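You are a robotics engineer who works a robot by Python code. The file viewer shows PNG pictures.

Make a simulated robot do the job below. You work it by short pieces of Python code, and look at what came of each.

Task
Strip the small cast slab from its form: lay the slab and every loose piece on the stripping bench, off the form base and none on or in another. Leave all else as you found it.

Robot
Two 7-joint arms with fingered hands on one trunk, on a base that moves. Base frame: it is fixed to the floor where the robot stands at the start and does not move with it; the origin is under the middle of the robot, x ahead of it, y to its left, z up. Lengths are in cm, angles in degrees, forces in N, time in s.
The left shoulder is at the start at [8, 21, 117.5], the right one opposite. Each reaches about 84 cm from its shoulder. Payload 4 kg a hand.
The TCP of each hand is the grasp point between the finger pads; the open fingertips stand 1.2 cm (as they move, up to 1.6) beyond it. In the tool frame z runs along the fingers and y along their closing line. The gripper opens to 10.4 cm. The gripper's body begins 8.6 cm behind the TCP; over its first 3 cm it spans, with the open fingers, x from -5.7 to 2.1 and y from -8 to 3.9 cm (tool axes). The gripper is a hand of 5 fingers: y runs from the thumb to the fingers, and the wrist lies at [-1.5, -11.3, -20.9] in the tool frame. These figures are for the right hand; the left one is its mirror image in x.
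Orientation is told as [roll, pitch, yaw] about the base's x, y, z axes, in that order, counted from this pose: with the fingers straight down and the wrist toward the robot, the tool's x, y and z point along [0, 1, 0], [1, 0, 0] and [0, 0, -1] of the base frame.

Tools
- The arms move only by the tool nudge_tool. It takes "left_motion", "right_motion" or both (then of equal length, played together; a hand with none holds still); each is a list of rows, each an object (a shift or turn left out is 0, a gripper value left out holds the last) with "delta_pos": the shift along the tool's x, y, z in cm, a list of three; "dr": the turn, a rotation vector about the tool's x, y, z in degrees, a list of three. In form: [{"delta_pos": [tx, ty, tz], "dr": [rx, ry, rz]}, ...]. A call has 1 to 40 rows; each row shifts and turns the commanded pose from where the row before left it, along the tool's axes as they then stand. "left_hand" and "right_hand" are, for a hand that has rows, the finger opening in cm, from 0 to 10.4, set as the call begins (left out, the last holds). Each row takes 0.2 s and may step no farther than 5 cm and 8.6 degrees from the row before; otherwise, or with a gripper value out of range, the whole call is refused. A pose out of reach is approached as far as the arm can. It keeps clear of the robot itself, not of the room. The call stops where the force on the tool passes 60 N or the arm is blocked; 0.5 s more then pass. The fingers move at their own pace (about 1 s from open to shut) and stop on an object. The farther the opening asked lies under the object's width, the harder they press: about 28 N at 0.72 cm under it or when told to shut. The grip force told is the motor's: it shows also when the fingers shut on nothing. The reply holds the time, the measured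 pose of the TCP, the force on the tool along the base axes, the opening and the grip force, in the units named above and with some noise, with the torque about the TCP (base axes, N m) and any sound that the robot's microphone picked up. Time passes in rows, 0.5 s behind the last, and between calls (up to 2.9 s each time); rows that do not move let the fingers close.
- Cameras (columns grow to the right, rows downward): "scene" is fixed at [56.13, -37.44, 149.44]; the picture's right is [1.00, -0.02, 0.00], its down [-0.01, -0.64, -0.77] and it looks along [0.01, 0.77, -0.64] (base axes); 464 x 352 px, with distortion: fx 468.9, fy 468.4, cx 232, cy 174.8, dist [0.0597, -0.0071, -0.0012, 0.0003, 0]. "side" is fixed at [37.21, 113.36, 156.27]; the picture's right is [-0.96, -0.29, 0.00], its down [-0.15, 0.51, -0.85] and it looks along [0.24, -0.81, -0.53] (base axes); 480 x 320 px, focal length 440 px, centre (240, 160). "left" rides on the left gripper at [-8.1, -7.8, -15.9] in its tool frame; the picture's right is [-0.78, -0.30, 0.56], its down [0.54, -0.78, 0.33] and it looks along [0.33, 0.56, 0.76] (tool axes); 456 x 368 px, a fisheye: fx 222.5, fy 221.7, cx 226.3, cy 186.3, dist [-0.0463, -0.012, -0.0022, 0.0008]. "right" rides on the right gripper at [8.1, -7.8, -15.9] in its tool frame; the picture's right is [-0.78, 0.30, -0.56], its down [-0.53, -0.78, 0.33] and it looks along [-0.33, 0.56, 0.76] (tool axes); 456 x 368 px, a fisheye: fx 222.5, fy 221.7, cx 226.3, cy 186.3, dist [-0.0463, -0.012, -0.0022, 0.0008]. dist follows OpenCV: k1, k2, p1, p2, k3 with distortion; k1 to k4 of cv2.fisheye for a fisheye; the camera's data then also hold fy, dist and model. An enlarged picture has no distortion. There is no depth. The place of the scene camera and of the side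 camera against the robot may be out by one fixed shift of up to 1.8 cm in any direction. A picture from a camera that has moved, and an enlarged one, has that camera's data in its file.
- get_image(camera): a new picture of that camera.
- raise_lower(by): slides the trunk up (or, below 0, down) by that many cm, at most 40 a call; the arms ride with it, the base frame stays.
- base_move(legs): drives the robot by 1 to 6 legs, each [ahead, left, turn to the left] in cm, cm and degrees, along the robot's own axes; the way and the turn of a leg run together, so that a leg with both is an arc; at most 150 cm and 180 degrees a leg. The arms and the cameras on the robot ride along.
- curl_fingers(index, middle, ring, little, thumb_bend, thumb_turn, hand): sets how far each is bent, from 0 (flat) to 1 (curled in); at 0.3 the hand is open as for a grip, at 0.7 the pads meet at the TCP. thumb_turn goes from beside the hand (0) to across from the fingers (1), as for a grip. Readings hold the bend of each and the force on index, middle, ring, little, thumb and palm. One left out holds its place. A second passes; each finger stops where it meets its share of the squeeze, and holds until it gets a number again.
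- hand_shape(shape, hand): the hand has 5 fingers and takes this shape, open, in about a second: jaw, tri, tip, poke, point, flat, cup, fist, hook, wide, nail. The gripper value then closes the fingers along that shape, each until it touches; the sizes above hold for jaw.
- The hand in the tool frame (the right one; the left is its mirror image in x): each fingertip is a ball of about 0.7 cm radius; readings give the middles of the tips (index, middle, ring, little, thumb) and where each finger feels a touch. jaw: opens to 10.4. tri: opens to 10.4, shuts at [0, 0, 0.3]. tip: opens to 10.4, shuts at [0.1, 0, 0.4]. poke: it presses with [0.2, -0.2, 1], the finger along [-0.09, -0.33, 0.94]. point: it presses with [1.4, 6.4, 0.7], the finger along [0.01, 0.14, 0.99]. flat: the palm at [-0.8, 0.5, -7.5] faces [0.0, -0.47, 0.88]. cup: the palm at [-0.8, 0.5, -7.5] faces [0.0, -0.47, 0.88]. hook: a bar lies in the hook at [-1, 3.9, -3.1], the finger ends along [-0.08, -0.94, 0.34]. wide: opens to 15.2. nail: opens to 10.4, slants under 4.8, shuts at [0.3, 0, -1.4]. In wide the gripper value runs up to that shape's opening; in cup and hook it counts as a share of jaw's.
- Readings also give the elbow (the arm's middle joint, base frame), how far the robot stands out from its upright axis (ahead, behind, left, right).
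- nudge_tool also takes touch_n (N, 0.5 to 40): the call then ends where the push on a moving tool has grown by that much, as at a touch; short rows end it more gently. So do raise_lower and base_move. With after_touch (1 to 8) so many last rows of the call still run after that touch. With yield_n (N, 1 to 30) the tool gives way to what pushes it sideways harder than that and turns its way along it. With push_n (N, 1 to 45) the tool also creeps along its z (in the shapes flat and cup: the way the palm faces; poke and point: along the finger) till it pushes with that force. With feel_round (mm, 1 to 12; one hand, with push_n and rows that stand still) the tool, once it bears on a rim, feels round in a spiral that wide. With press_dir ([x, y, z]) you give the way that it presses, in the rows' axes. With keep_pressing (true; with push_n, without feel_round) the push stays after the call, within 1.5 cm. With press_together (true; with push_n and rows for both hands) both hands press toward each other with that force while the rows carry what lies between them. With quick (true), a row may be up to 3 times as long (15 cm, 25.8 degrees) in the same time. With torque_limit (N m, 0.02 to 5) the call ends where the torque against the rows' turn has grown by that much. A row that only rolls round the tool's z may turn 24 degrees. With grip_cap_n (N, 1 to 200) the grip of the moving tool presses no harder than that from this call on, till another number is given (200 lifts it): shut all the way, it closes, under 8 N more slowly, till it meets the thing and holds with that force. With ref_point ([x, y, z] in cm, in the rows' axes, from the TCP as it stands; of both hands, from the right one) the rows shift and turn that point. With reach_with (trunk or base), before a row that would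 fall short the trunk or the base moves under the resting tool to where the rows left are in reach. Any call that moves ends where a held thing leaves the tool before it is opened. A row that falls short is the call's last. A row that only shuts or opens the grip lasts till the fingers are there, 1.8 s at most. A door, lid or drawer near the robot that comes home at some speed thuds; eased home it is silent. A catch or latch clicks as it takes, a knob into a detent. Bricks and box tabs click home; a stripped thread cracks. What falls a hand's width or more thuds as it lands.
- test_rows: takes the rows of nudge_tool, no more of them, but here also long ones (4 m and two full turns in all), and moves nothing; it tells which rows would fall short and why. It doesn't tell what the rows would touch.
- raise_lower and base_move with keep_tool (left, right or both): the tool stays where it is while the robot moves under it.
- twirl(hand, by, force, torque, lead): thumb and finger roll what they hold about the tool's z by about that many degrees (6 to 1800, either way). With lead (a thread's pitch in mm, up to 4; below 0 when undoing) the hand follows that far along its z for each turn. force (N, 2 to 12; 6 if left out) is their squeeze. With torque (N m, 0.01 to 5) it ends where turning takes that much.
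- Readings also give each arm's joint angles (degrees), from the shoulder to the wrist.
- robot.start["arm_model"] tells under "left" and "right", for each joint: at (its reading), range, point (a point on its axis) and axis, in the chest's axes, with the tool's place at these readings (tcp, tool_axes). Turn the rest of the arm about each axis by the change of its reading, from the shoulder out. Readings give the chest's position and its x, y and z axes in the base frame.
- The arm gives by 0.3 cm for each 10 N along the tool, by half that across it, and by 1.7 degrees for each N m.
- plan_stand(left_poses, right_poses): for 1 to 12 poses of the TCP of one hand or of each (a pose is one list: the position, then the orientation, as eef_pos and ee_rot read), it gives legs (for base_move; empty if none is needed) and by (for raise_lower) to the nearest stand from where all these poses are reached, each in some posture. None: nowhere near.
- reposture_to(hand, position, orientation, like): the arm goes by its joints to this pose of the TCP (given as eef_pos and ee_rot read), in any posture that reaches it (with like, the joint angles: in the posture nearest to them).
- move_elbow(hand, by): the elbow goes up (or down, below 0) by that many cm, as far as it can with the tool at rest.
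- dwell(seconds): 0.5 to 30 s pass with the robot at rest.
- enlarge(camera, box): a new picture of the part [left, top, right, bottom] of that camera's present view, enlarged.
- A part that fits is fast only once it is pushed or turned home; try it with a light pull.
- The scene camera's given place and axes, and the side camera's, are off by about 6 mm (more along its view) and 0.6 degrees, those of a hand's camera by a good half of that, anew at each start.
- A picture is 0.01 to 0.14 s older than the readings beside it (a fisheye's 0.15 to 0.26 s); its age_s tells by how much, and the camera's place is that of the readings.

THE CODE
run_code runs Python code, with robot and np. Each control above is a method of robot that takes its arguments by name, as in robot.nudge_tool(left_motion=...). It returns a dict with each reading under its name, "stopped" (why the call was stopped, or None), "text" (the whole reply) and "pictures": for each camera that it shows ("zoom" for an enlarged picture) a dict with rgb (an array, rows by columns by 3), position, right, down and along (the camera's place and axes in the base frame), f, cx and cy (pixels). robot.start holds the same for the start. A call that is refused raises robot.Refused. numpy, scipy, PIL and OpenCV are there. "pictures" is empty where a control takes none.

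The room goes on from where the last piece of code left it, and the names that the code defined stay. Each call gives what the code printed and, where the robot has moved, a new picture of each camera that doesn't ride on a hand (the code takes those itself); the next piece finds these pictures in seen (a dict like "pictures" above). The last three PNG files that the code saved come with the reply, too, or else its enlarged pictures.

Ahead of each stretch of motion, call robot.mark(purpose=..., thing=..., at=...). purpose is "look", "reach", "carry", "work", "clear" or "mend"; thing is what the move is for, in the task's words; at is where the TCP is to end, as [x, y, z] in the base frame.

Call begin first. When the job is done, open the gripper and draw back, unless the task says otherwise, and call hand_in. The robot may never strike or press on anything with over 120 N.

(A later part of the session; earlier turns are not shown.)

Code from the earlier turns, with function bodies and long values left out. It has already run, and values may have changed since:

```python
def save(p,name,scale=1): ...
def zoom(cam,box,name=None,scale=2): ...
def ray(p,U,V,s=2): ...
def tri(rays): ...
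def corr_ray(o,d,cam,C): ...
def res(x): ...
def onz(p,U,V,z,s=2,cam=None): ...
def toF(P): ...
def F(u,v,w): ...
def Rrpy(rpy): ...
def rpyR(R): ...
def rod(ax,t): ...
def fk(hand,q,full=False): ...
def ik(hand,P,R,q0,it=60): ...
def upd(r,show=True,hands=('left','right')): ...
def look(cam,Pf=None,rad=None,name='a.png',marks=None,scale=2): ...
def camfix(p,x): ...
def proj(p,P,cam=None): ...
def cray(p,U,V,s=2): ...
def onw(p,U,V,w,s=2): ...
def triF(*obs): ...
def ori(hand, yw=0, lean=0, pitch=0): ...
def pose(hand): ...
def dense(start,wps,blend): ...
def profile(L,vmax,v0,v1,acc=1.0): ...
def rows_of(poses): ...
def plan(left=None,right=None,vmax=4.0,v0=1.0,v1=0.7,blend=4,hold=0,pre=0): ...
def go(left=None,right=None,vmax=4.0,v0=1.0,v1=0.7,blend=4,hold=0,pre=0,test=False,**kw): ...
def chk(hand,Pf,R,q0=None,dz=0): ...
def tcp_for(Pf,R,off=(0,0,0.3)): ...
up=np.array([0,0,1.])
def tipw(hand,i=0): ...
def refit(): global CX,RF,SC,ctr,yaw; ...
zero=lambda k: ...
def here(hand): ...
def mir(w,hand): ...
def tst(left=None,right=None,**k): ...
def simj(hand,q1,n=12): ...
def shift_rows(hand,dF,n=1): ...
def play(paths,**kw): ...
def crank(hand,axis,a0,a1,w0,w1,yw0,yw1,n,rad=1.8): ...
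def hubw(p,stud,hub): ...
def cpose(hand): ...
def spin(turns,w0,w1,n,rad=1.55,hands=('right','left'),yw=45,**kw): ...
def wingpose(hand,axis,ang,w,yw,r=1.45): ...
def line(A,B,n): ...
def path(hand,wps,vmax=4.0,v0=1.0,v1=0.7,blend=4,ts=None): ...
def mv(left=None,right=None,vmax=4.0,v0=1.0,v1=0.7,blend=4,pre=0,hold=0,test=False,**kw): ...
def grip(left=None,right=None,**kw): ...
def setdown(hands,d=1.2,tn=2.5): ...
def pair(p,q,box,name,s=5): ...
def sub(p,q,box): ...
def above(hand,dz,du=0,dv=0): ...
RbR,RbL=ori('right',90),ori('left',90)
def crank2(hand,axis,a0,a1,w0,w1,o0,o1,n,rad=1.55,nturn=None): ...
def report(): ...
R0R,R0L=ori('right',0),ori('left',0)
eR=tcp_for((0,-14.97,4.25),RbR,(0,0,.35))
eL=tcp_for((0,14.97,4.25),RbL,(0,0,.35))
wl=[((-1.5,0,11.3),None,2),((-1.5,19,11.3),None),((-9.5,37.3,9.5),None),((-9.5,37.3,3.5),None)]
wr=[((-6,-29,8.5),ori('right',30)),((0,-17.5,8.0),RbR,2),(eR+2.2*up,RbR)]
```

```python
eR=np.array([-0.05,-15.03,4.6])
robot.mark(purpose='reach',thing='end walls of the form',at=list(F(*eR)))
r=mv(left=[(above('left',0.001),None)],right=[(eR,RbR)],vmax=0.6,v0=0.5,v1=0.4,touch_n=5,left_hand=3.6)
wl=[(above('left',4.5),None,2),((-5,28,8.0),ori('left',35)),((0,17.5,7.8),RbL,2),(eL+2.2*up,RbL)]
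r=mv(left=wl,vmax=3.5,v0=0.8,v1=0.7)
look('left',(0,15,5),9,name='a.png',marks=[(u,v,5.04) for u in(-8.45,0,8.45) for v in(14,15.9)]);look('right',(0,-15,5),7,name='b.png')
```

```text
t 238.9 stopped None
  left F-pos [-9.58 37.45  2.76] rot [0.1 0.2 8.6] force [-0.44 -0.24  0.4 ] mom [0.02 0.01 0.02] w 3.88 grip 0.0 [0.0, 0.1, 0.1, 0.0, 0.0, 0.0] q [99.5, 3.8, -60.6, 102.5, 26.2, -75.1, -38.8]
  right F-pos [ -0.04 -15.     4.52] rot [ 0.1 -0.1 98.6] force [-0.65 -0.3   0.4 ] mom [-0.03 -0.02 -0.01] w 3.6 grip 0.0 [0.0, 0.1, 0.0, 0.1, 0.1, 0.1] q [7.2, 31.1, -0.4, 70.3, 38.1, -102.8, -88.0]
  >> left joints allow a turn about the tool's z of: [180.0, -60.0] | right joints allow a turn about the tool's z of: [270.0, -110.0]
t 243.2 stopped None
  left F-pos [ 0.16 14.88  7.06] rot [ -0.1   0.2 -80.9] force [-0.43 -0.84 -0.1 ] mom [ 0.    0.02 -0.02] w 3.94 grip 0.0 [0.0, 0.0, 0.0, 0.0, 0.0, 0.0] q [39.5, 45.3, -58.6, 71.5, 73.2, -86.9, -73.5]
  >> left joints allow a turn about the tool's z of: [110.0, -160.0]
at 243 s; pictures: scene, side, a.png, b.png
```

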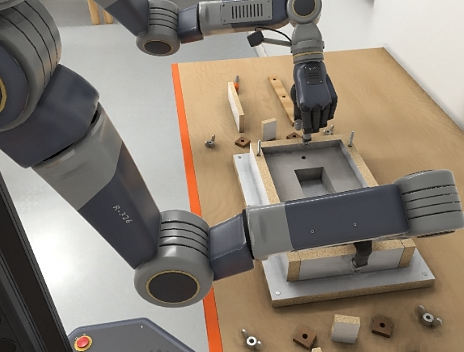

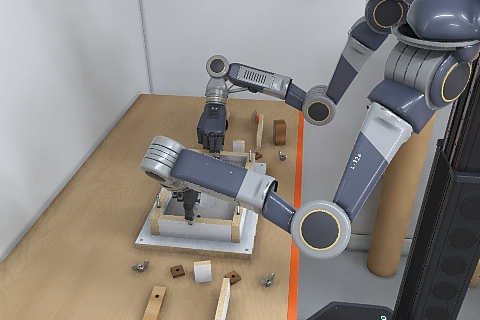

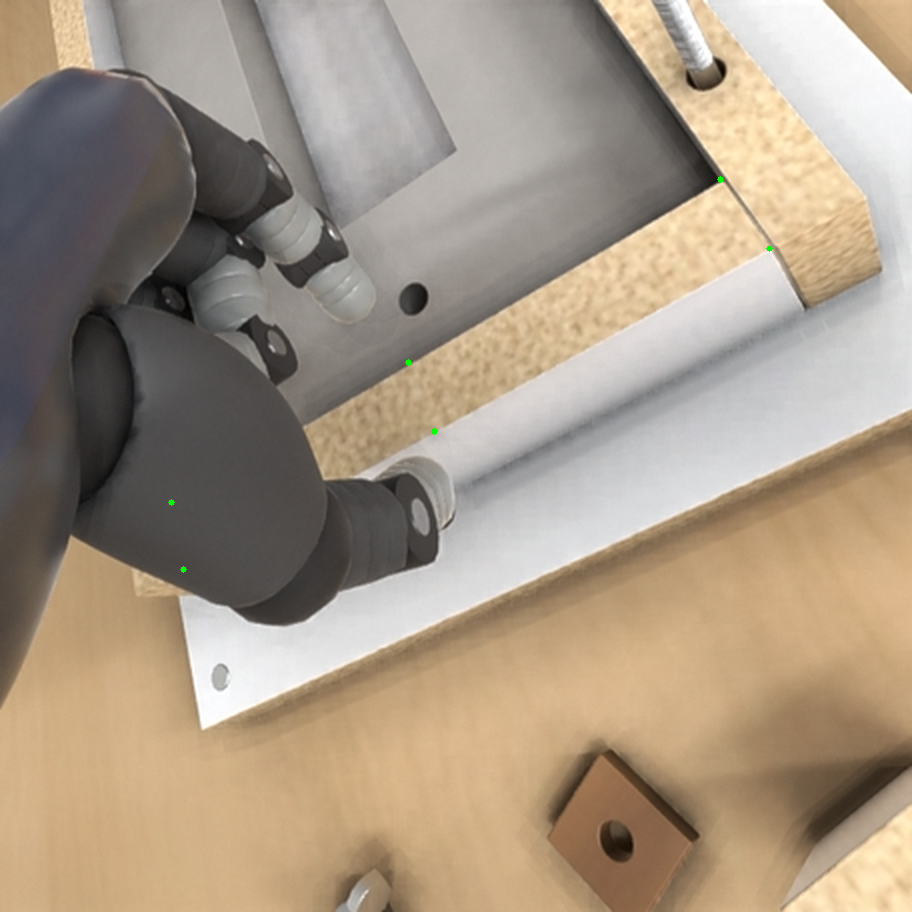

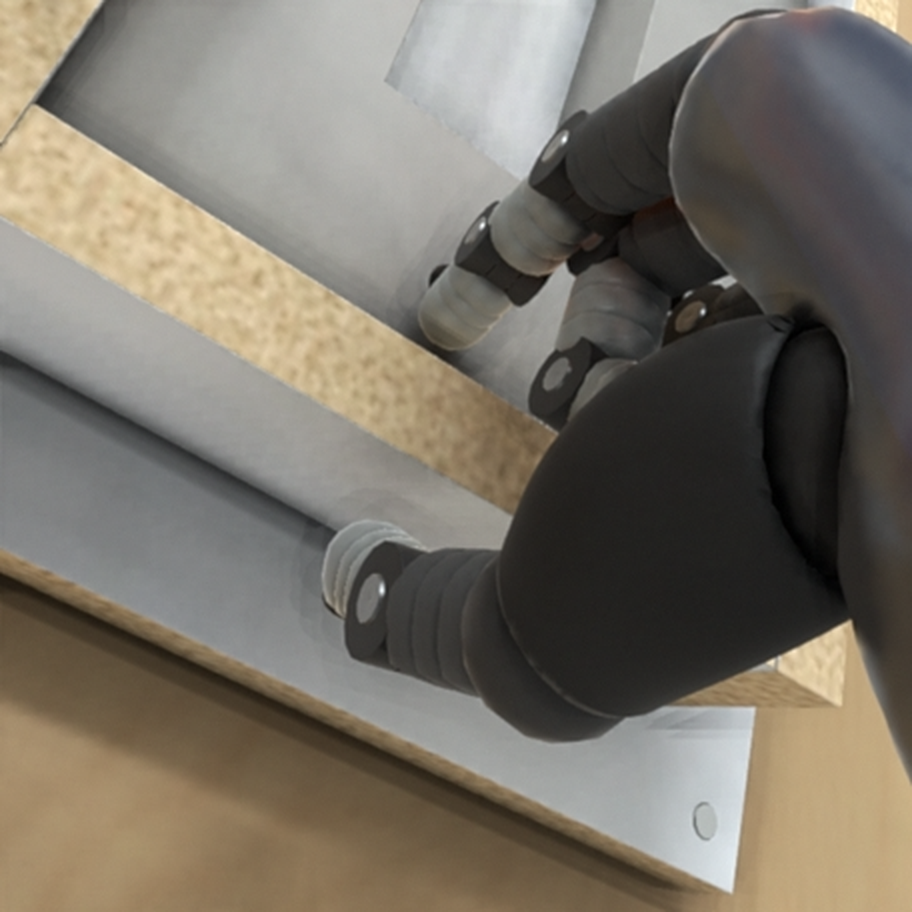

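```python
robot.mark(purpose='reach',thing='left end wall',at=list(F(*eL)))
r=mv(left=[(above('left',-2.42,du=-0.12,dv=0.06),RbL)],vmax=0.6,v0=0.5,v1=0.4,touch_n=5)
if r['stopped'] is None:
    robot.mark(purpose='work',thing='end walls of the form',at=list(F(0,16.2,4.7)))
    r=grip(0,0,grip_cap_n=26)
    print(r['left_touch'],r['right_touch'],r['left_fingertips'],r['right_fingertips'])
    if 1.0<r['left_width']<2.2 and 1.0<r['right_width']<2.2:
        r=mv(left=[(above('left',0.08,dv=1.2),None)],right=[(above('right',0.08,dv=-1.2),None)],vmax=0.25,v0=0.2,v1=0.25,touch_n=25)
look('left',(0,15,4),11,name='a.png');look('right',(0,-15,4),11,name='b.png')
```

```text
t 244.6 stopped None
  left F-pos [-0.07 14.93  4.47] rot [ -0.2  -0.1 -81.4] force [-0.25  0.34  0.8 ] mom [0.   0.02 0.01] w 3.94 grip 0.1 [0.0, 0.0, 0.0, 0.0, 0.0, 0.0] q [39.1, 43.4, -59.1, 68.7, 72.2, -84.8, -76.9]
  >> left joints allow a turn about the tool's z of: [110.0, -170.0]
t 246.9 stopped None
  left F-pos [-0.04 14.98  4.47] rot [ -0.2  -0.2 -81.4] force [ 1.1   0.54 -0.1 ] mom [-0.01 -0.01  0.01] w 1.37 grip 26.4 [23.4, 0.1, 0.1, 0.0, 24.3, 0.0] q [39.2, 43.4, -59.1, 68.7, 72.2, -84.8, -76.9]
  right F-pos [ -0.15 -14.96   4.58] rot [ 0.1 -0.1 98.6] force [0.61 0.01 0.2 ] mom [-0.   -0.02  0.  ] w 1.06 grip 25.9 [24.6, 0.0, 0.1, 0.0, 24.5, 0.1] q [7.2, 30.9, -0.4, 70.5, 38.1, -102.8, -88.1]
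  >> left joints allow a turn about the tool's z of: [110.0, -170.0] | right joints allow a turn about the tool's z of: [270.0, -110.0]
[[-0.11, 0.96, 0.24], None, None, None, [-0.07, -0.96, 0.24]] [[0.06, 0.79, 0.38], None, None, None, [-0.02, -1.11, 0.25]] [[-0.13, 1.14, 0.34], [0.81, -0.25, -5.4], [2.54, -0.68, -6.24], [3.61, -0.8, -6.75], [0.01, -1.53, 0.24]] [[0.11, 1.19, 0.43], [-0.93, -0.23, -5.71], [-2.52, -0.63, -6.52], [-3.71, -0.57, -7.07], [0.01, -1.55, 0.14]]
t 248.4 stopped None
  left F-pos [-0.   16.12  4.4 ] rot [ -0.2  -0.2 -81.4] force [ 0.68 -0.21  0.  ] mom [ 0.01 -0.02 -0.03] w 1.37 grip 25.8 [23.7, 0.0, 0.1, 0.1, 23.5, 0.0] q [40.6, 43.4, -58.8, 68.5, 72.3, -85.8, -78.3]
  right F-pos [  0.03 -16.22   4.54] rot [ 0.1 -0.1 98.5] force [-0.2   0.03  0.3 ] mom [-0.03 -0.01 -0.01] w 1.05 grip 26.3 [24.5, 0.1, 0.1, 0.0, 24.5, 0.0] q [8.7, 31.3, -0.1, 70.1, 38.1, -103.7, -89.4]
  >> left joints allow a turn about the tool's z of: [110.0, -180.0] | right joints allow a turn about the tool's z of: [270.0, -110.0] | heard: pop
at 248 s; pictures: scene, side, a.png, b.png
```

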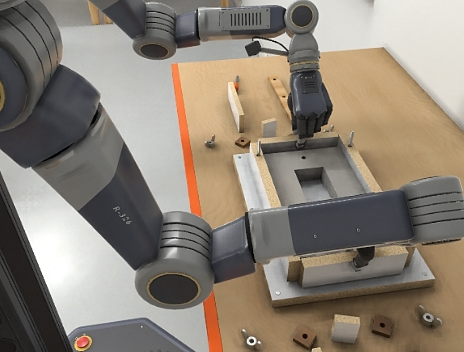

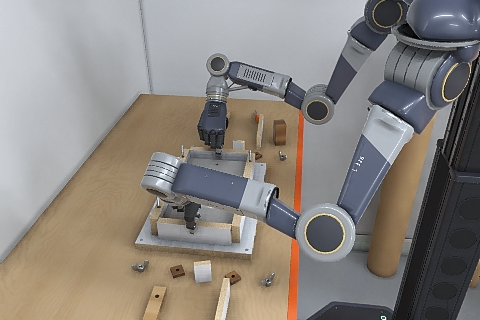

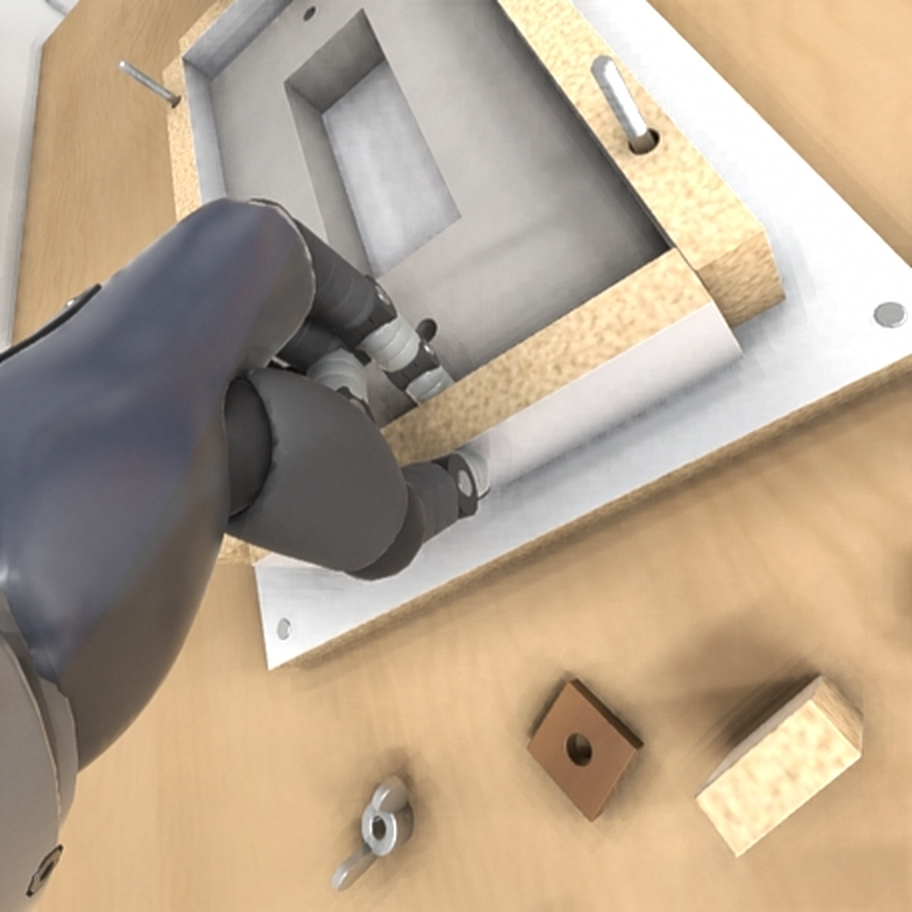

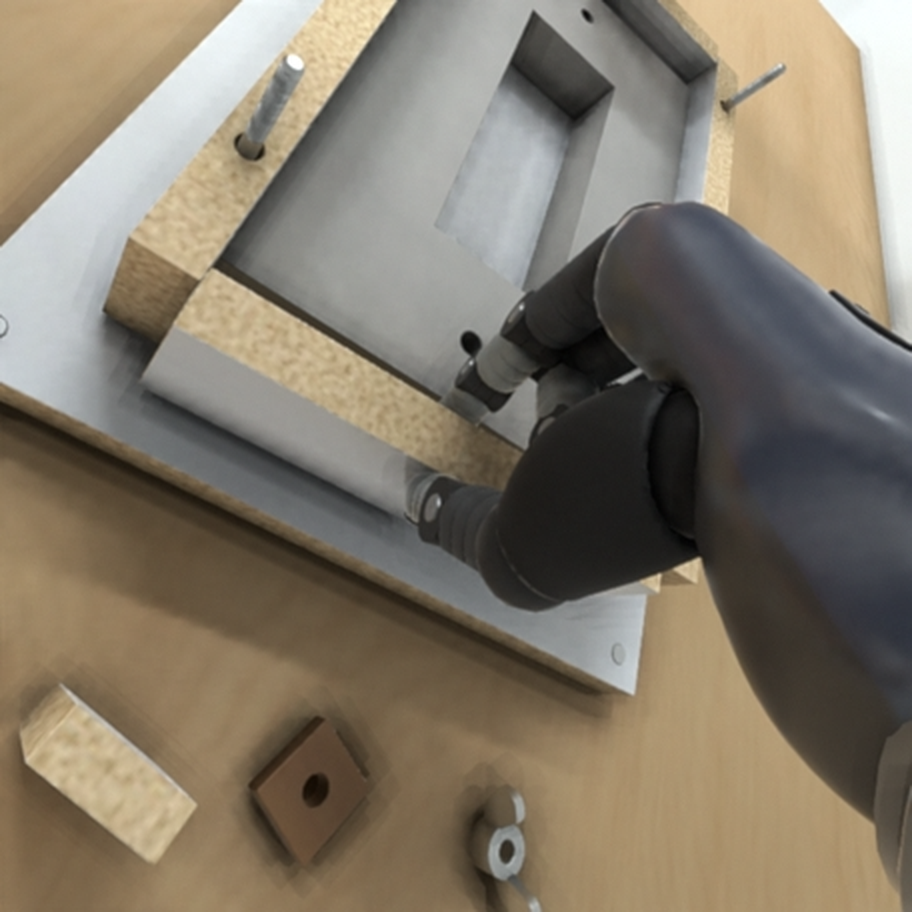

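```python
robot.mark(purpose='carry',thing='end walls of the form',at=list(F(-2.5,-40.5,2.7)))
def ew(hd,s): return [((0,s*18.2,4.9),ori(hd,90),1.5),((0,s*21.5,10.0),ori(hd,80),3),((-2.5,s*39.5,10.0),ori(hd,3),3),((-2.5,s*40.5,6.5),ori(hd,0),2),((-2.5,s*40.5,3.4),ori(hd,0))]
r=mv(left=ew('left',1),right=ew('right',-1),vmax=2.6,v0=0.5,v1=0.6)
look('left',name='a.png');look('right',name='b.png')
```

```text
t 253.8 stopped None
  left F-pos [-2.56 40.52  3.09] rot [ 0.2 -0.3  8.9] force [ 0.17 -0.23 -1.7 ] mom [ 0.03  0.01 -0.03] w 1.37 grip 26.3 [23.3, 0.0, 0.1, 0.0, 23.4, 0.0] q [75.8, 21.5, -50.1, 88.2, 32.3, -67.8, -26.0]
  right F-pos [ -2.63 -40.72   3.28] rot [ 0.1 -0.2  8.9] force [ 0.53  0.83 -1.7 ] mom [-0.03  0.02  0.03] w 1.05 grip 26.4 [24.3, 0.0, 0.1, 0.0, 24.3, 0.1] q [22.3, 15.1, 19.0, 89.9, 19.6, -75.9, -41.6]
  >> left joints allow a turn about the tool's z of: [150.0, -200.0] | right joints allow a turn about the tool's z of: [200.0, -150.0]
at 254 s; pictures: scene, side, a.png, b.png
```

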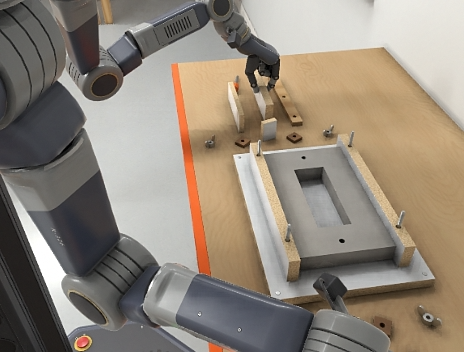

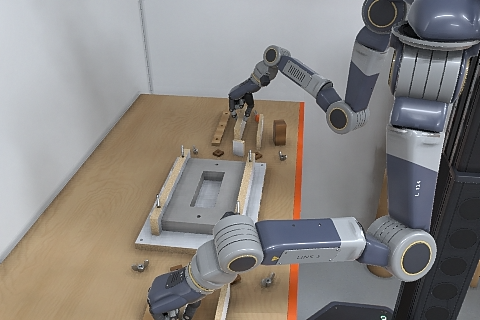

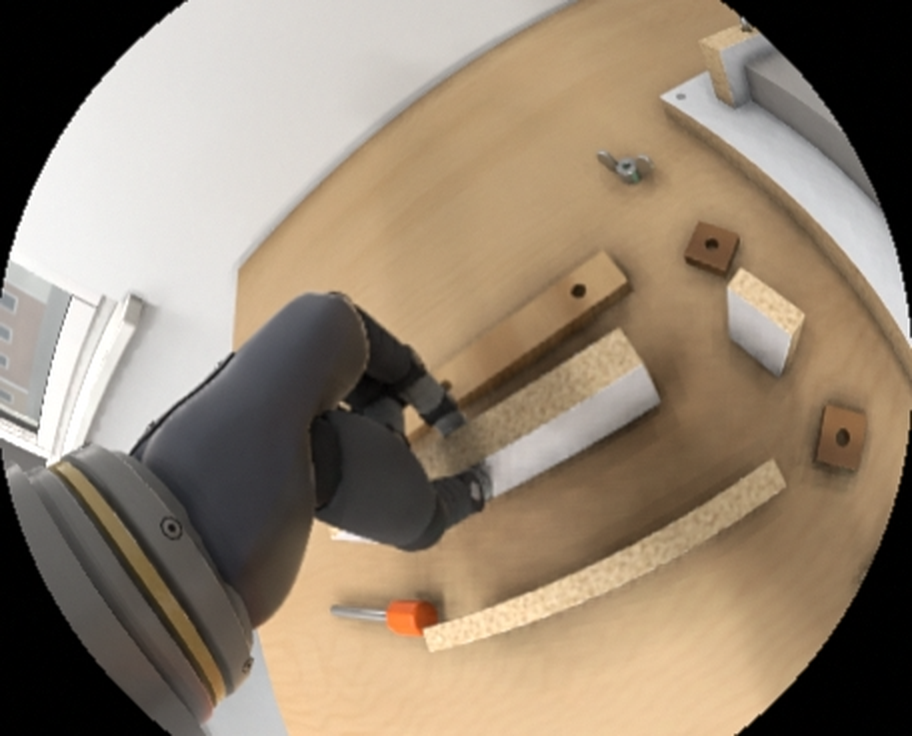

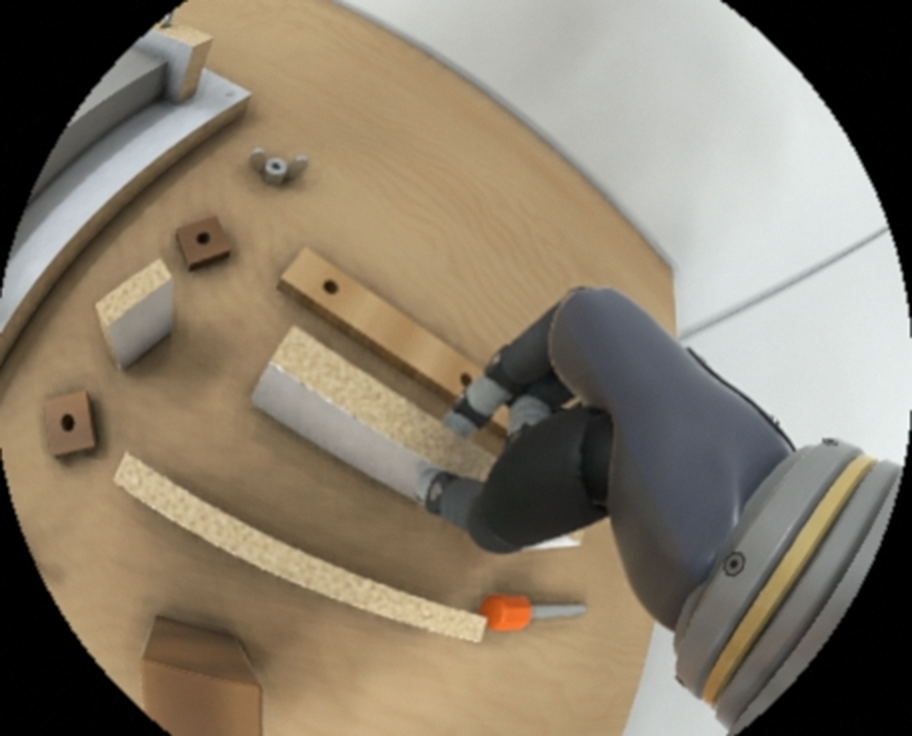

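```python
r=setdown(['left','right'],1.0,3.0)
look('scene',(-3,40,0),14,name='a.png');look('side',(-3,-40,0),16,name='b.png')
```

```text
t 255.3 stopped stopped in row 4 (right hand): the force on the tool changed by as much as was asked; the commanded pose now lies on the row's line, as far along as the tool got
  left F-pos [-2.51 40.48  2.45] rot [ 0.2 -0.3  8.9] force [-0.16 -0.38  0.  ] mom [-0.03 -0.03 -0.01] w 1.37 grip 26.2 [23.8, 0.1, 0.1, 0.0, 23.9, 0.1] q [75.7, 21.0, -50.0, 87.4, 32.1, -66.8, -26.7]
  right F-pos [ -2.6  -40.55   2.54] rot [ 0.1 -0.2  8.9] force [-1.07  0.27 -0.3 ] mom [ 0.03  0.01 -0.01] w 1.05 grip 25.9 [24.6, 0.1, 0.0, 0.1, 24.5, 0.0] q [22.1, 14.7, 19.0, 89.0, 19.8, -74.6, -41.9]
  >> left joints allow a turn about the tool's z of: [150.0, -200.0] | right joints allow a turn about the tool's z of: [200.0, -150.0] | stopped in row 4 (right hand): the force on the tool changed by as much as was asked; the commanded pose now lies on the row's line, as far along as the tool got
at 255 s; pictures: scene, side, a.png, b.png
```

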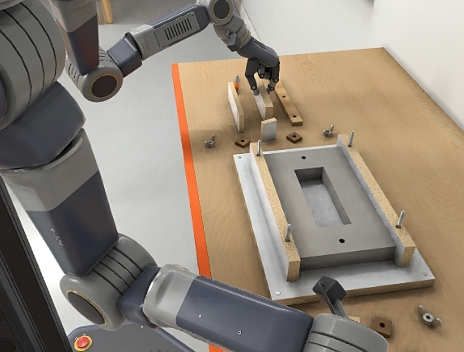

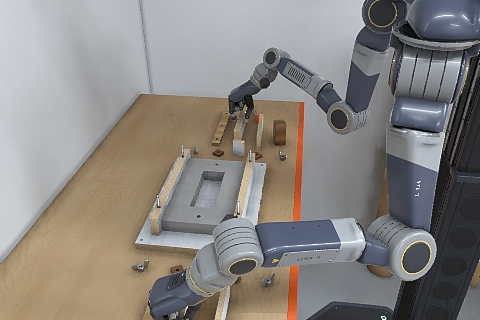

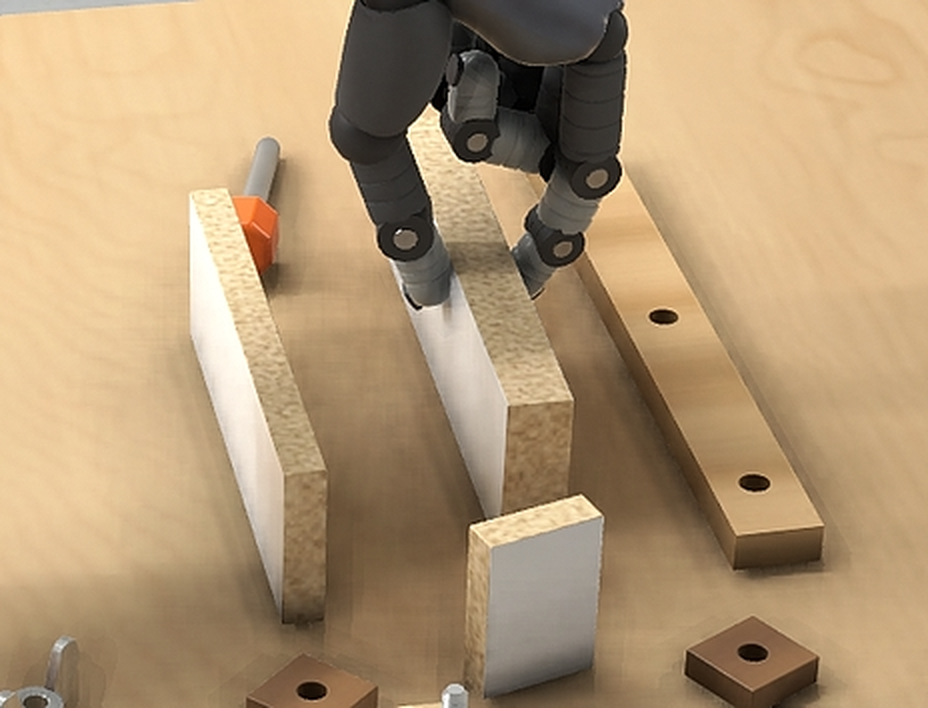

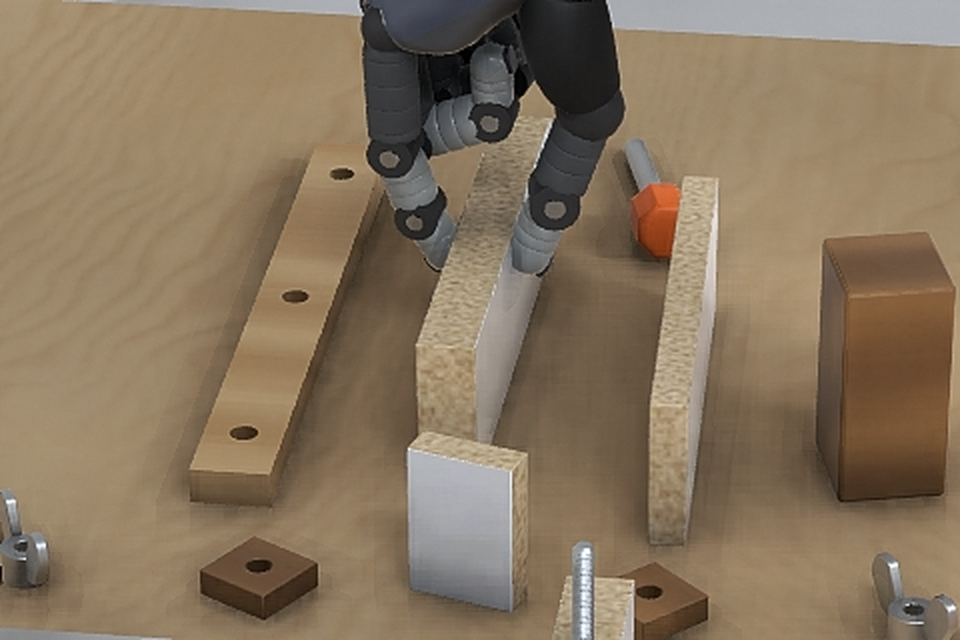

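```python
for hd,R,s in (('left',R0L,1),('right',R0R,-1)):
    for P in ((-9.45,0,4.6),(-9.45,0,14.6),(9.45,0,4.6),(9.45,0,14.6),(11.5,s*45,14.6),(11.5,s*45,2.7)):
        q,er,mg,el=chk(hd,P,R);print(hd,P,np.round(q),round(er,2),round(mg,1),el)
WM=[(s*u,t*15.9,5.04) for s in(1,-1) for t in(1,-1) for u in(8.5,10.4)]+[(s*8.5,t*14,3.25) for s in(1,-1) for t in(1,-1)]
look('scene',(0,0,3),22,name='a.png',marks=WM);look('side',(0,0,3),22,name='b.png',marks=WM)
```

```text
left (-9.45, 0, 4.6) [ 66. -29. -88. 104. -39. -65.  16.] 0.0 37.4 [-49.21   8.05  18.18]
left (-9.45, 0, 14.6) [ 77. -44. -99. 114. -49. -76.   2.] 0.0 22.4 [-47.9    0.91  22.51]
left (9.45, 0, 4.6) [-15.  34. -18.  67.  -9. -68.  34.] 0.0 46.9 [-26.59  17.22  18.64]
left (9.45, 0, 14.6) [  8.  56. -62.  76.  19. -81.  52.] 0.0 33.7 [-17.75  25.56  26.91]
left (11.5, 45, 14.6) [ 53.  58. -47.  60.  48. -67. -14.] 0.0 48.1 [-28.27  41.19  27.29]
left (11.5, 45, 2.7) [ 36.  44. -11.  47.  28. -58. -34.] 0.0 44.9 [-26.3   32.36  21.52]
right (-9.45, 0, 4.6) [-43.   5.  -1. 103. -25. -81.  42.] 0.0 34.4 [-40.77 -21.02  14.39]
right (-9.45, 0, 14.6) [-58.  17.  17. 112. -29. -98.  30.] 0.0 17.3 [-38.2  -15.24  15.22]
right (9.45, 0, 4.6) [-35.  34.  13.  66. -22. -65.  24.] 0.0 49.6 [-29.04 -12.4   18.59]
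right (9.45, 0, 14.6) [-41.  43.  23.  75. -27. -79.  15.] 0.0 36.0 [-27.44  -8.41  21.26]
right (11.5, -45, 14.6) [ 27.  49.   8.  62.  14. -79. -33.] 0.0 35.5 [-22.25 -30.76  23.12]
right (11.5, -45, 2.7) [ 25.  42.  15.  50.  13. -62. -41.] 0.0 47.9 [-24.   -28.8   20.98]
at 255 s; pictures: a.png, b.png
```

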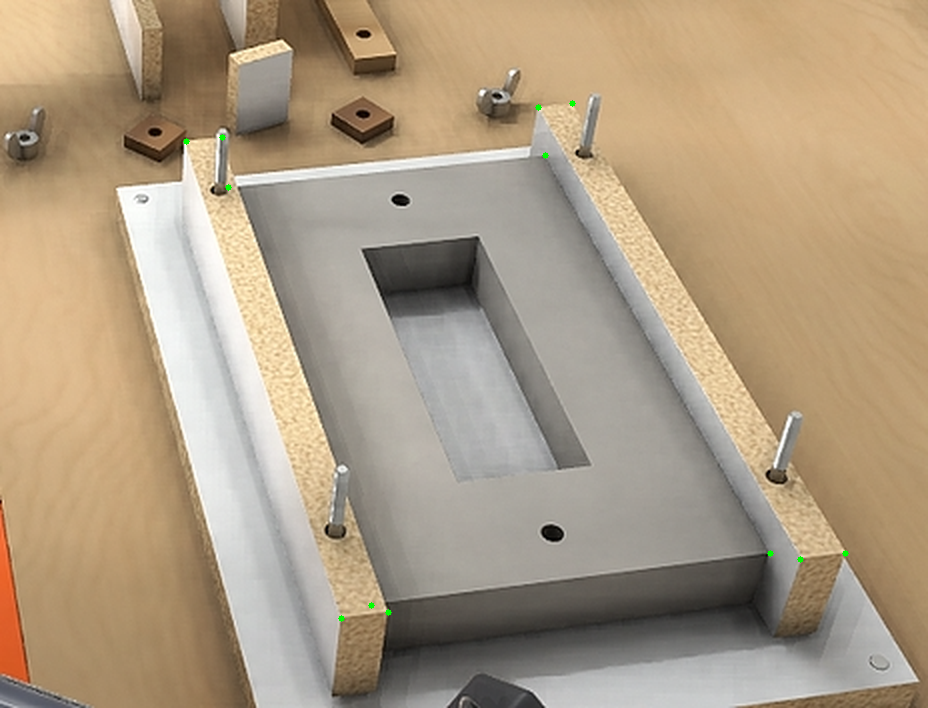

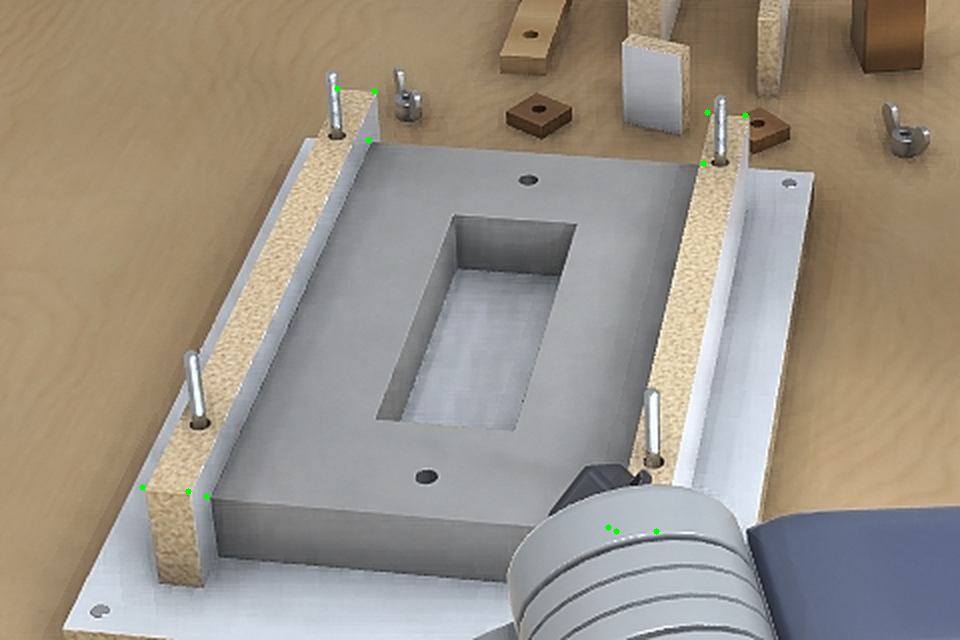

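```python
robot.mark(purpose='clear',thing='end walls of the form',at=list(F(-2.5,-40.5,7)))
r=grip(3.8,3.8)
gF=np.array([9.45,0,4.55]);gN=np.array([-9.45,0,4.55])
robot.mark(purpose='reach',thing='far long wall',at=list(F(*gF)))
wr=[(above('right',5.5),None,3),((0,-11,8.5),None,5),((9.0,-0.5,8.3),R0R,2),(gF+2.2*up,R0R)]
wl=[(above('left',5.5),None,3),((-2,26,8.5),R0L)]
r=mv(left=wl,right=wr,vmax=3.5,v0=0.8,v1=0.6)
look('right',(9.45,0,5),10,name='a.png',marks=[(u,v,5.04) for u in(8.5,10.4) for v in(-5,0,5,11.52)]+[(9.5,11.52,8.62),(9.5,11.52,5.04)])
```

```text
t 256.8 stopped None
  left F-pos [-2.55 40.36  2.44] rot [ 0.2 -0.3  8.9] force [ 0.06  0.4  -0.4 ] mom [ 0.    0.   -0.02] w 3.95 grip 0.0 [0.0, 0.0, 0.0, 0.0, 0.0, 0.1] q [75.8, 20.8, -50.0, 87.5, 32.0, -66.8, -26.7]
  right F-pos [ -2.61 -40.6    2.52] rot [ 0.1 -0.3  8.9] force [ 1.16 -0.38 -0.2 ] mom [-0.01 -0.01 -0.02] w 4.05 grip 0.0 [0.1, 0.0, 0.1, 0.1, 0.1, 0.0] q [22.2, 14.7, 19.0, 88.9, 19.8, -74.5, -42.0]
  >> left joints allow a turn about the tool's z of: [150.0, -200.0] | right joints allow a turn about the tool's z of: [200.0, -150.0]
t 261.0 stopped None
  left F-pos [-2.1  26.26  8.49] rot [-0.3 -0.2  8.9] force [-0.05  0.31  0.9 ] mom [-0.01  0.02  0.02] w 3.95 grip 0.0 [0.0, 0.1, 0.0, 0.0, 0.0, 0.0] q [63.3, 15.0, -56.7, 107.0, 15.1, -77.4, -1.7]
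  right F-pos [9.61 0.01 6.75] rot [-0.3  0.2  8.7] force [-0.57 -0.42 -0.3 ] mom [-0.02  0.01  0.  ] w 4.05 grip 0.1 [0.0, 0.0, 0.0, 0.0, 0.1, 0.0] q [-21.6, 35.1, -8.4, 68.8, -13.7, -71.5, 30.8]
  >> left joints allow a turn about the tool's z of: [200.0, -80.0] | right joints allow a turn about the tool's z of: [80.0, -110.0]
at 261 s; pictures: scene, side, a.png
```

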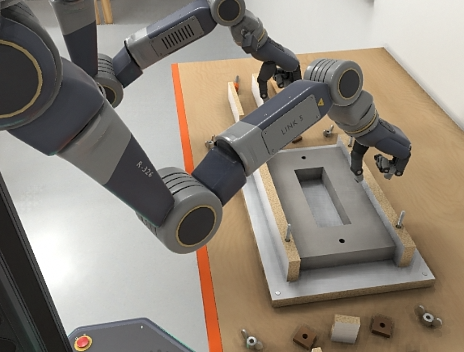

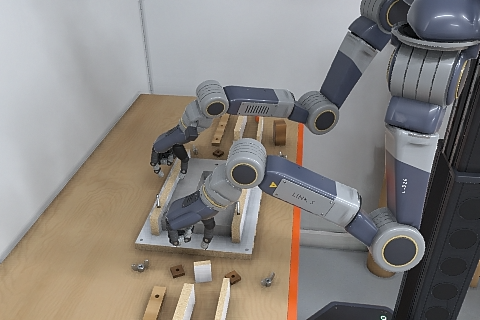

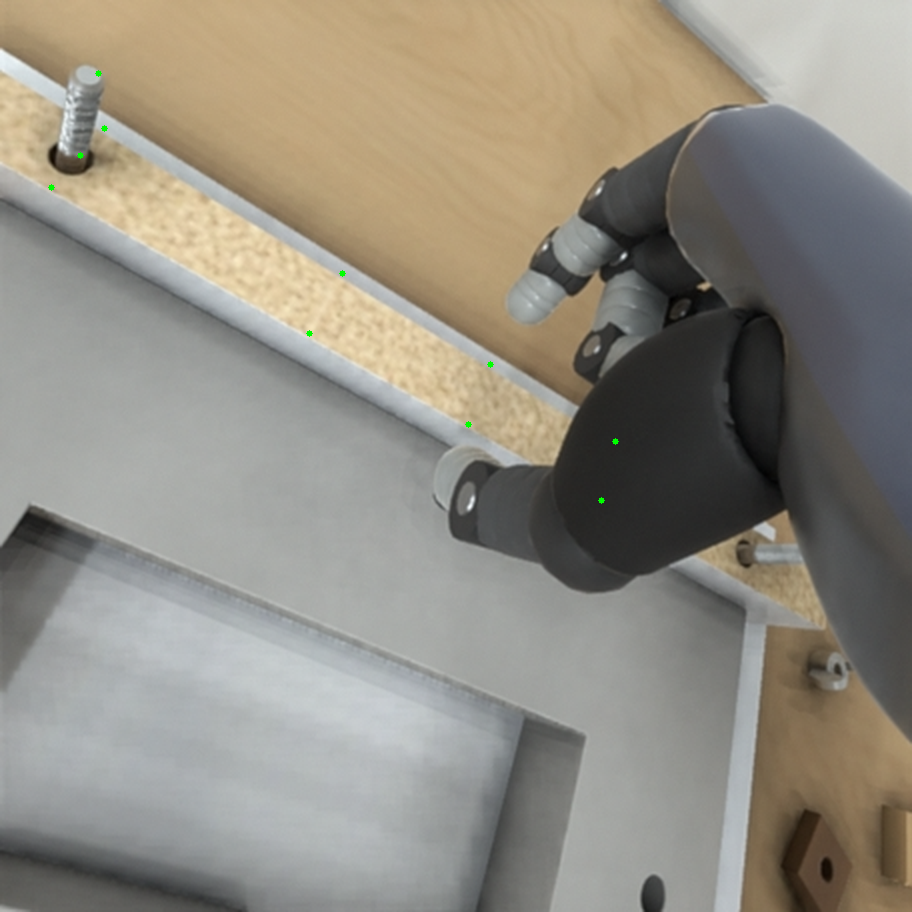

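```python
r=mv(right=[(above('right',-2.2,du=-0.1),R0R)],vmax=0.6,v0=0.5,v1=0.4,touch_n=5)
if r['stopped'] is None:
    robot.mark(purpose='work',thing='far long wall',at=list(F(9.5,0,14.6)))
    r=grip(None,0,grip_cap_n=28)
    print(r['right_touch'],r['right_fingertips'])
    if 0.9<r['right_width']<2.2:
        r=mv(right=[(above('right',1.5,du=0.08),None)],vmax=0.25,v0=0.15,v1=0.25,touch_n=25)
look('scene',(9.5,0,4),19,name='a.png');look('right',(9.45,4,5),10,name='b.png')
```

```text
t 262.3 stopped None
  right F-pos [9.31 0.15 4.58] rot [0.1 0.1 8.8] force [0.7 0.6 0.5] mom [-0.03  0.02 -0.01] w 4.05 grip 0.0 [0.0, 0.0, 0.0, 0.0, 0.1, 0.1] q [-21.7, 33.5, -8.4, 66.9, -14.0, -68.0, 32.0]
  >> right joints allow a turn about the tool's z of: [70.0, -100.0]
t 264.4 stopped None
  right F-pos [9.31 0.14 4.57] rot [0.1 0.  8.8] force [-0.39 -0.55 -1.2 ] mom [-0.02 -0.02  0.01] w 1.72 grip 28.1 [24.7, 0.0, 0.0, 0.0, 24.6, 0.0] q [-21.7, 33.5, -8.4, 67.0, -14.1, -67.9, 32.0]
  >> right joints allow a turn about the tool's z of: [70.0, -100.0]
[[0.05, 1.09, 0.33], None, None, None, [0.11, -0.85, 0.24]] [[0.11, 1.51, 0.23], [-0.91, -0.31, -5.2], [-2.48, -0.67, -6.14], [-3.59, -0.84, -6.62], [0.12, -1.23, 0.17]]
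t 266.1 stopped None
  right F-pos [9.49 0.06 5.97] rot [0.1 0.1 8.8] force [-1.49 -0.48 -2.9 ] mom [-0.01 -0.03 -0.01] w 1.63 grip 27.6 [24.0, 0.0, 0.0, 0.1, 24.6, 0.1] q [-21.5, 34.3, -8.3, 68.7, -13.6, -70.3, 31.0]
  >> right joints allow a turn about the tool's z of: [80.0, -110.0]
at 266 s; pictures: scene, side, a.png, b.png
```

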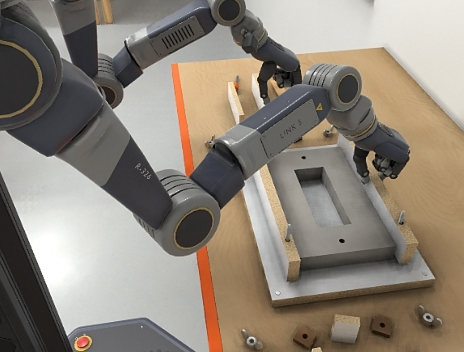

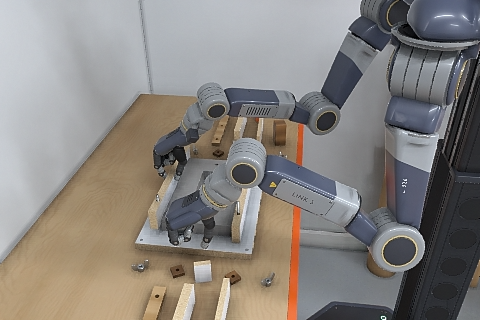

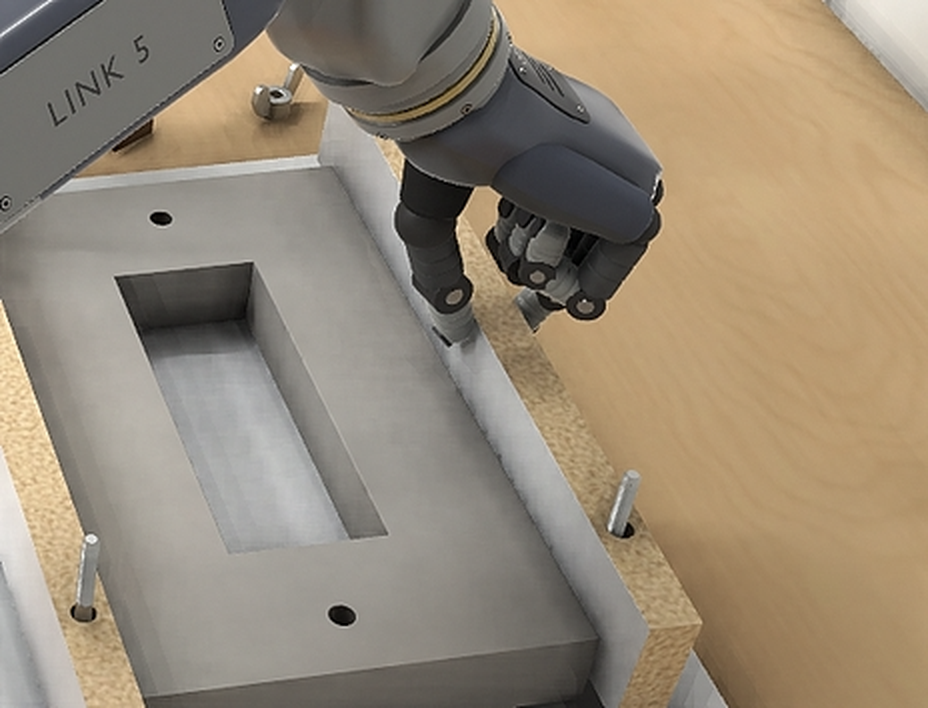

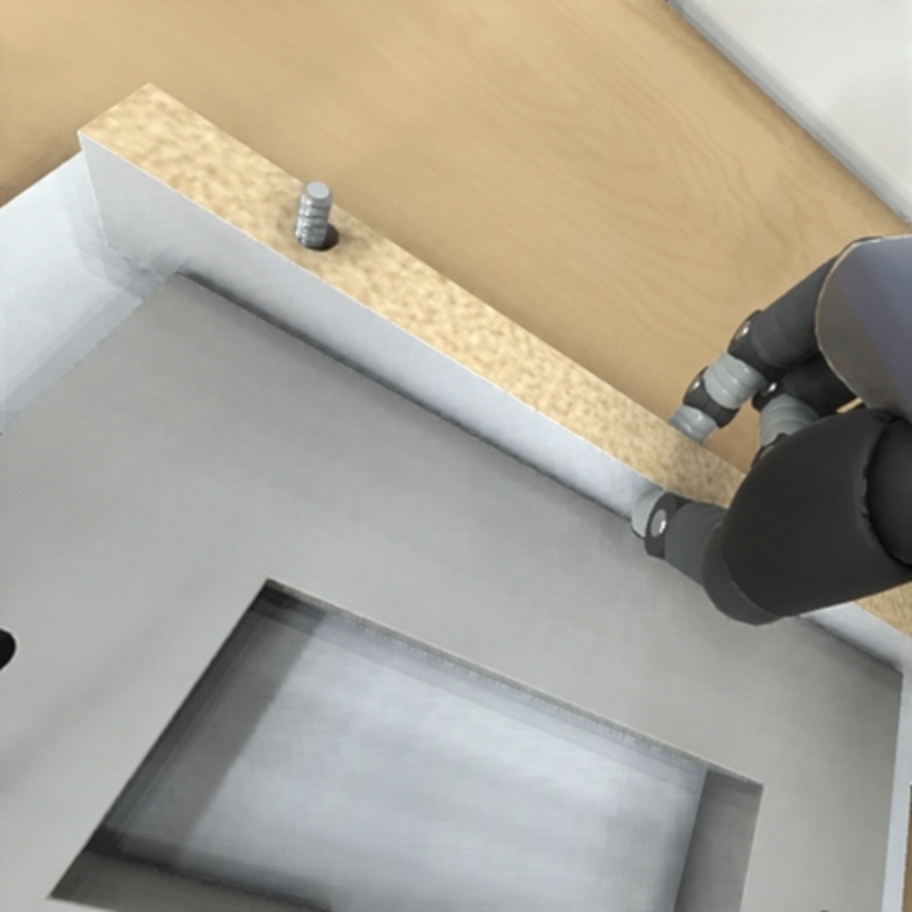

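```python
r=mv(right=[(above('right',8.7,du=-0.1),None)],vmax=0.5,v0=0.4,v1=0.5,touch_n=10)
look('scene',(9.5,0,10),20,name='a.png');look('side',(9.5,0,10),20,name='b.png')
```

```text
t 270.1 stopped None
  right F-pos [ 9.28  0.32 14.85] rot [0.2 0.1 8.8] force [ 0.5  -0.68 -2.7 ] mom [ 0.02  0.01 -0.01] w 1.61 grip 28.7 [25.5, 0.1, 0.0, 0.1, 25.5, 0.0] q [-22.0, 40.9, -7.7, 76.3, -12.2, -84.1, 27.3]
  >> right joints allow a turn about the tool's z of: [90.0, -120.0]
at 270 s; pictures: scene, side, a.png, b.png
```

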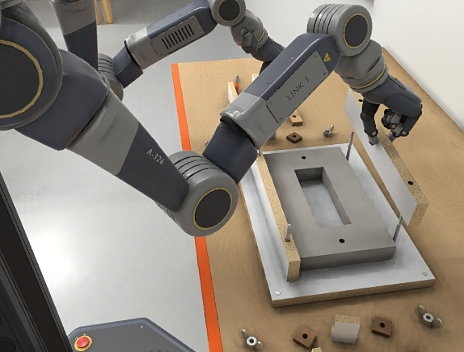

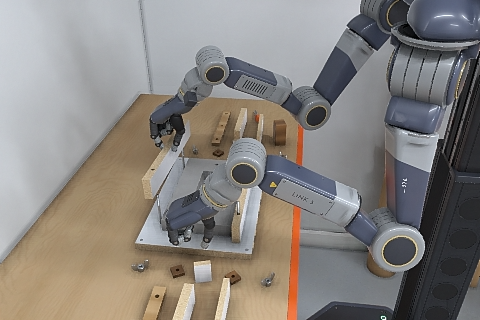

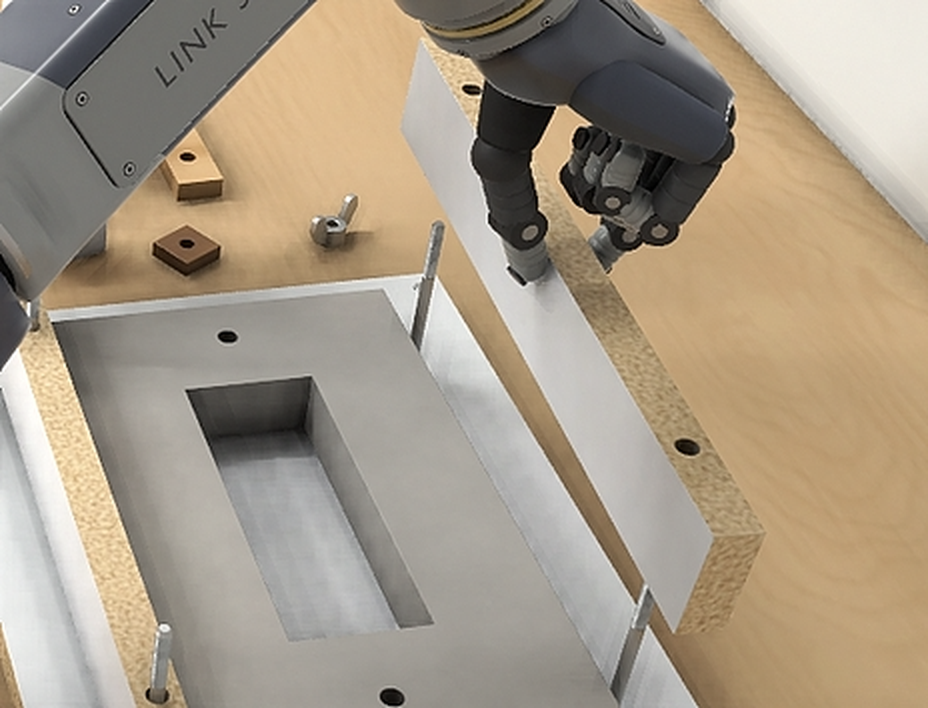

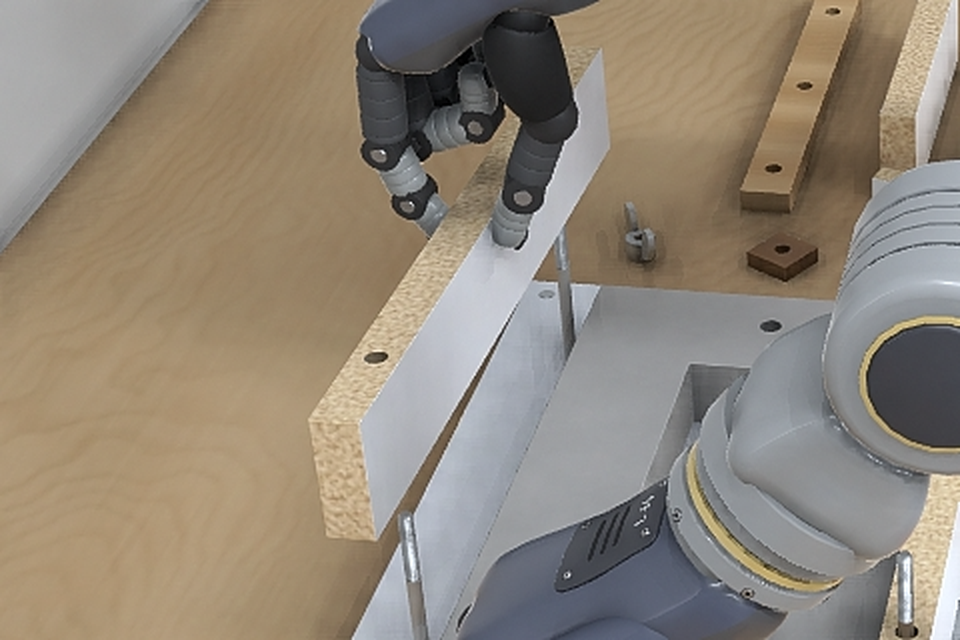

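```python
robot.mark(purpose='carry',thing='far long wall',at=list(F(12,-45.5,2.7)))
wr=[((12,-20,14.6),None,5),((12,-45.5,10),None,5),((12,-45.5,3.6),R0R)]
wl=[((-2.5,8,8.5),None,4),((-9.0,0.5,8.3),R0L,2),(gN+2.2*up,R0L)]
r=mv(left=wl,right=wr,vmax=3.0,v0=0.6,v1=0.6)
look('left',(-9.45,0,5),10,name='a.png',marks=[(u,v,5.04) for u in(-8.5,-10.4) for v in(-5,0,5,-11.52)]+[(-9.5,-11.52,8.62),(-9.5,-11.52,5.04)]);look('side',(10,-45,0),20,name='b.png');look('right',name='c.png')
```

```text
t 275.3 stopped None
  left F-pos [-9.47  0.07  6.81] rot [0.  0.1 8.7] force [-0.26 -0.36  0.1 ] mom [-0.03 -0.03  0.01] w 3.95 grip 0.0 [0.1, 0.1, 0.1, 0.0, 0.0, 0.0] q [20.1, 14.9, -72.0, 107.4, -14.9, -88.8, 50.9]
  right F-pos [ 12.04 -45.43   3.58] rot [-0.1 -0.1  8.8] force [-0.05  1.02 -2.7 ] mom [ 0.01 -0.02  0.01] w 1.61 grip 27.6 [25.2, 0.0, 0.0, 0.0, 25.0, 0.1] q [27.2, 43.3, 9.9, 50.1, 15.8, -62.7, -39.6]
  >> left joints allow a turn about the tool's z of: [240.0, -40.0] | right joints allow a turn about the tool's z of: [100.0, -40.0]
at 275 s; pictures: scene, side, a.png, b.png, c.png
```

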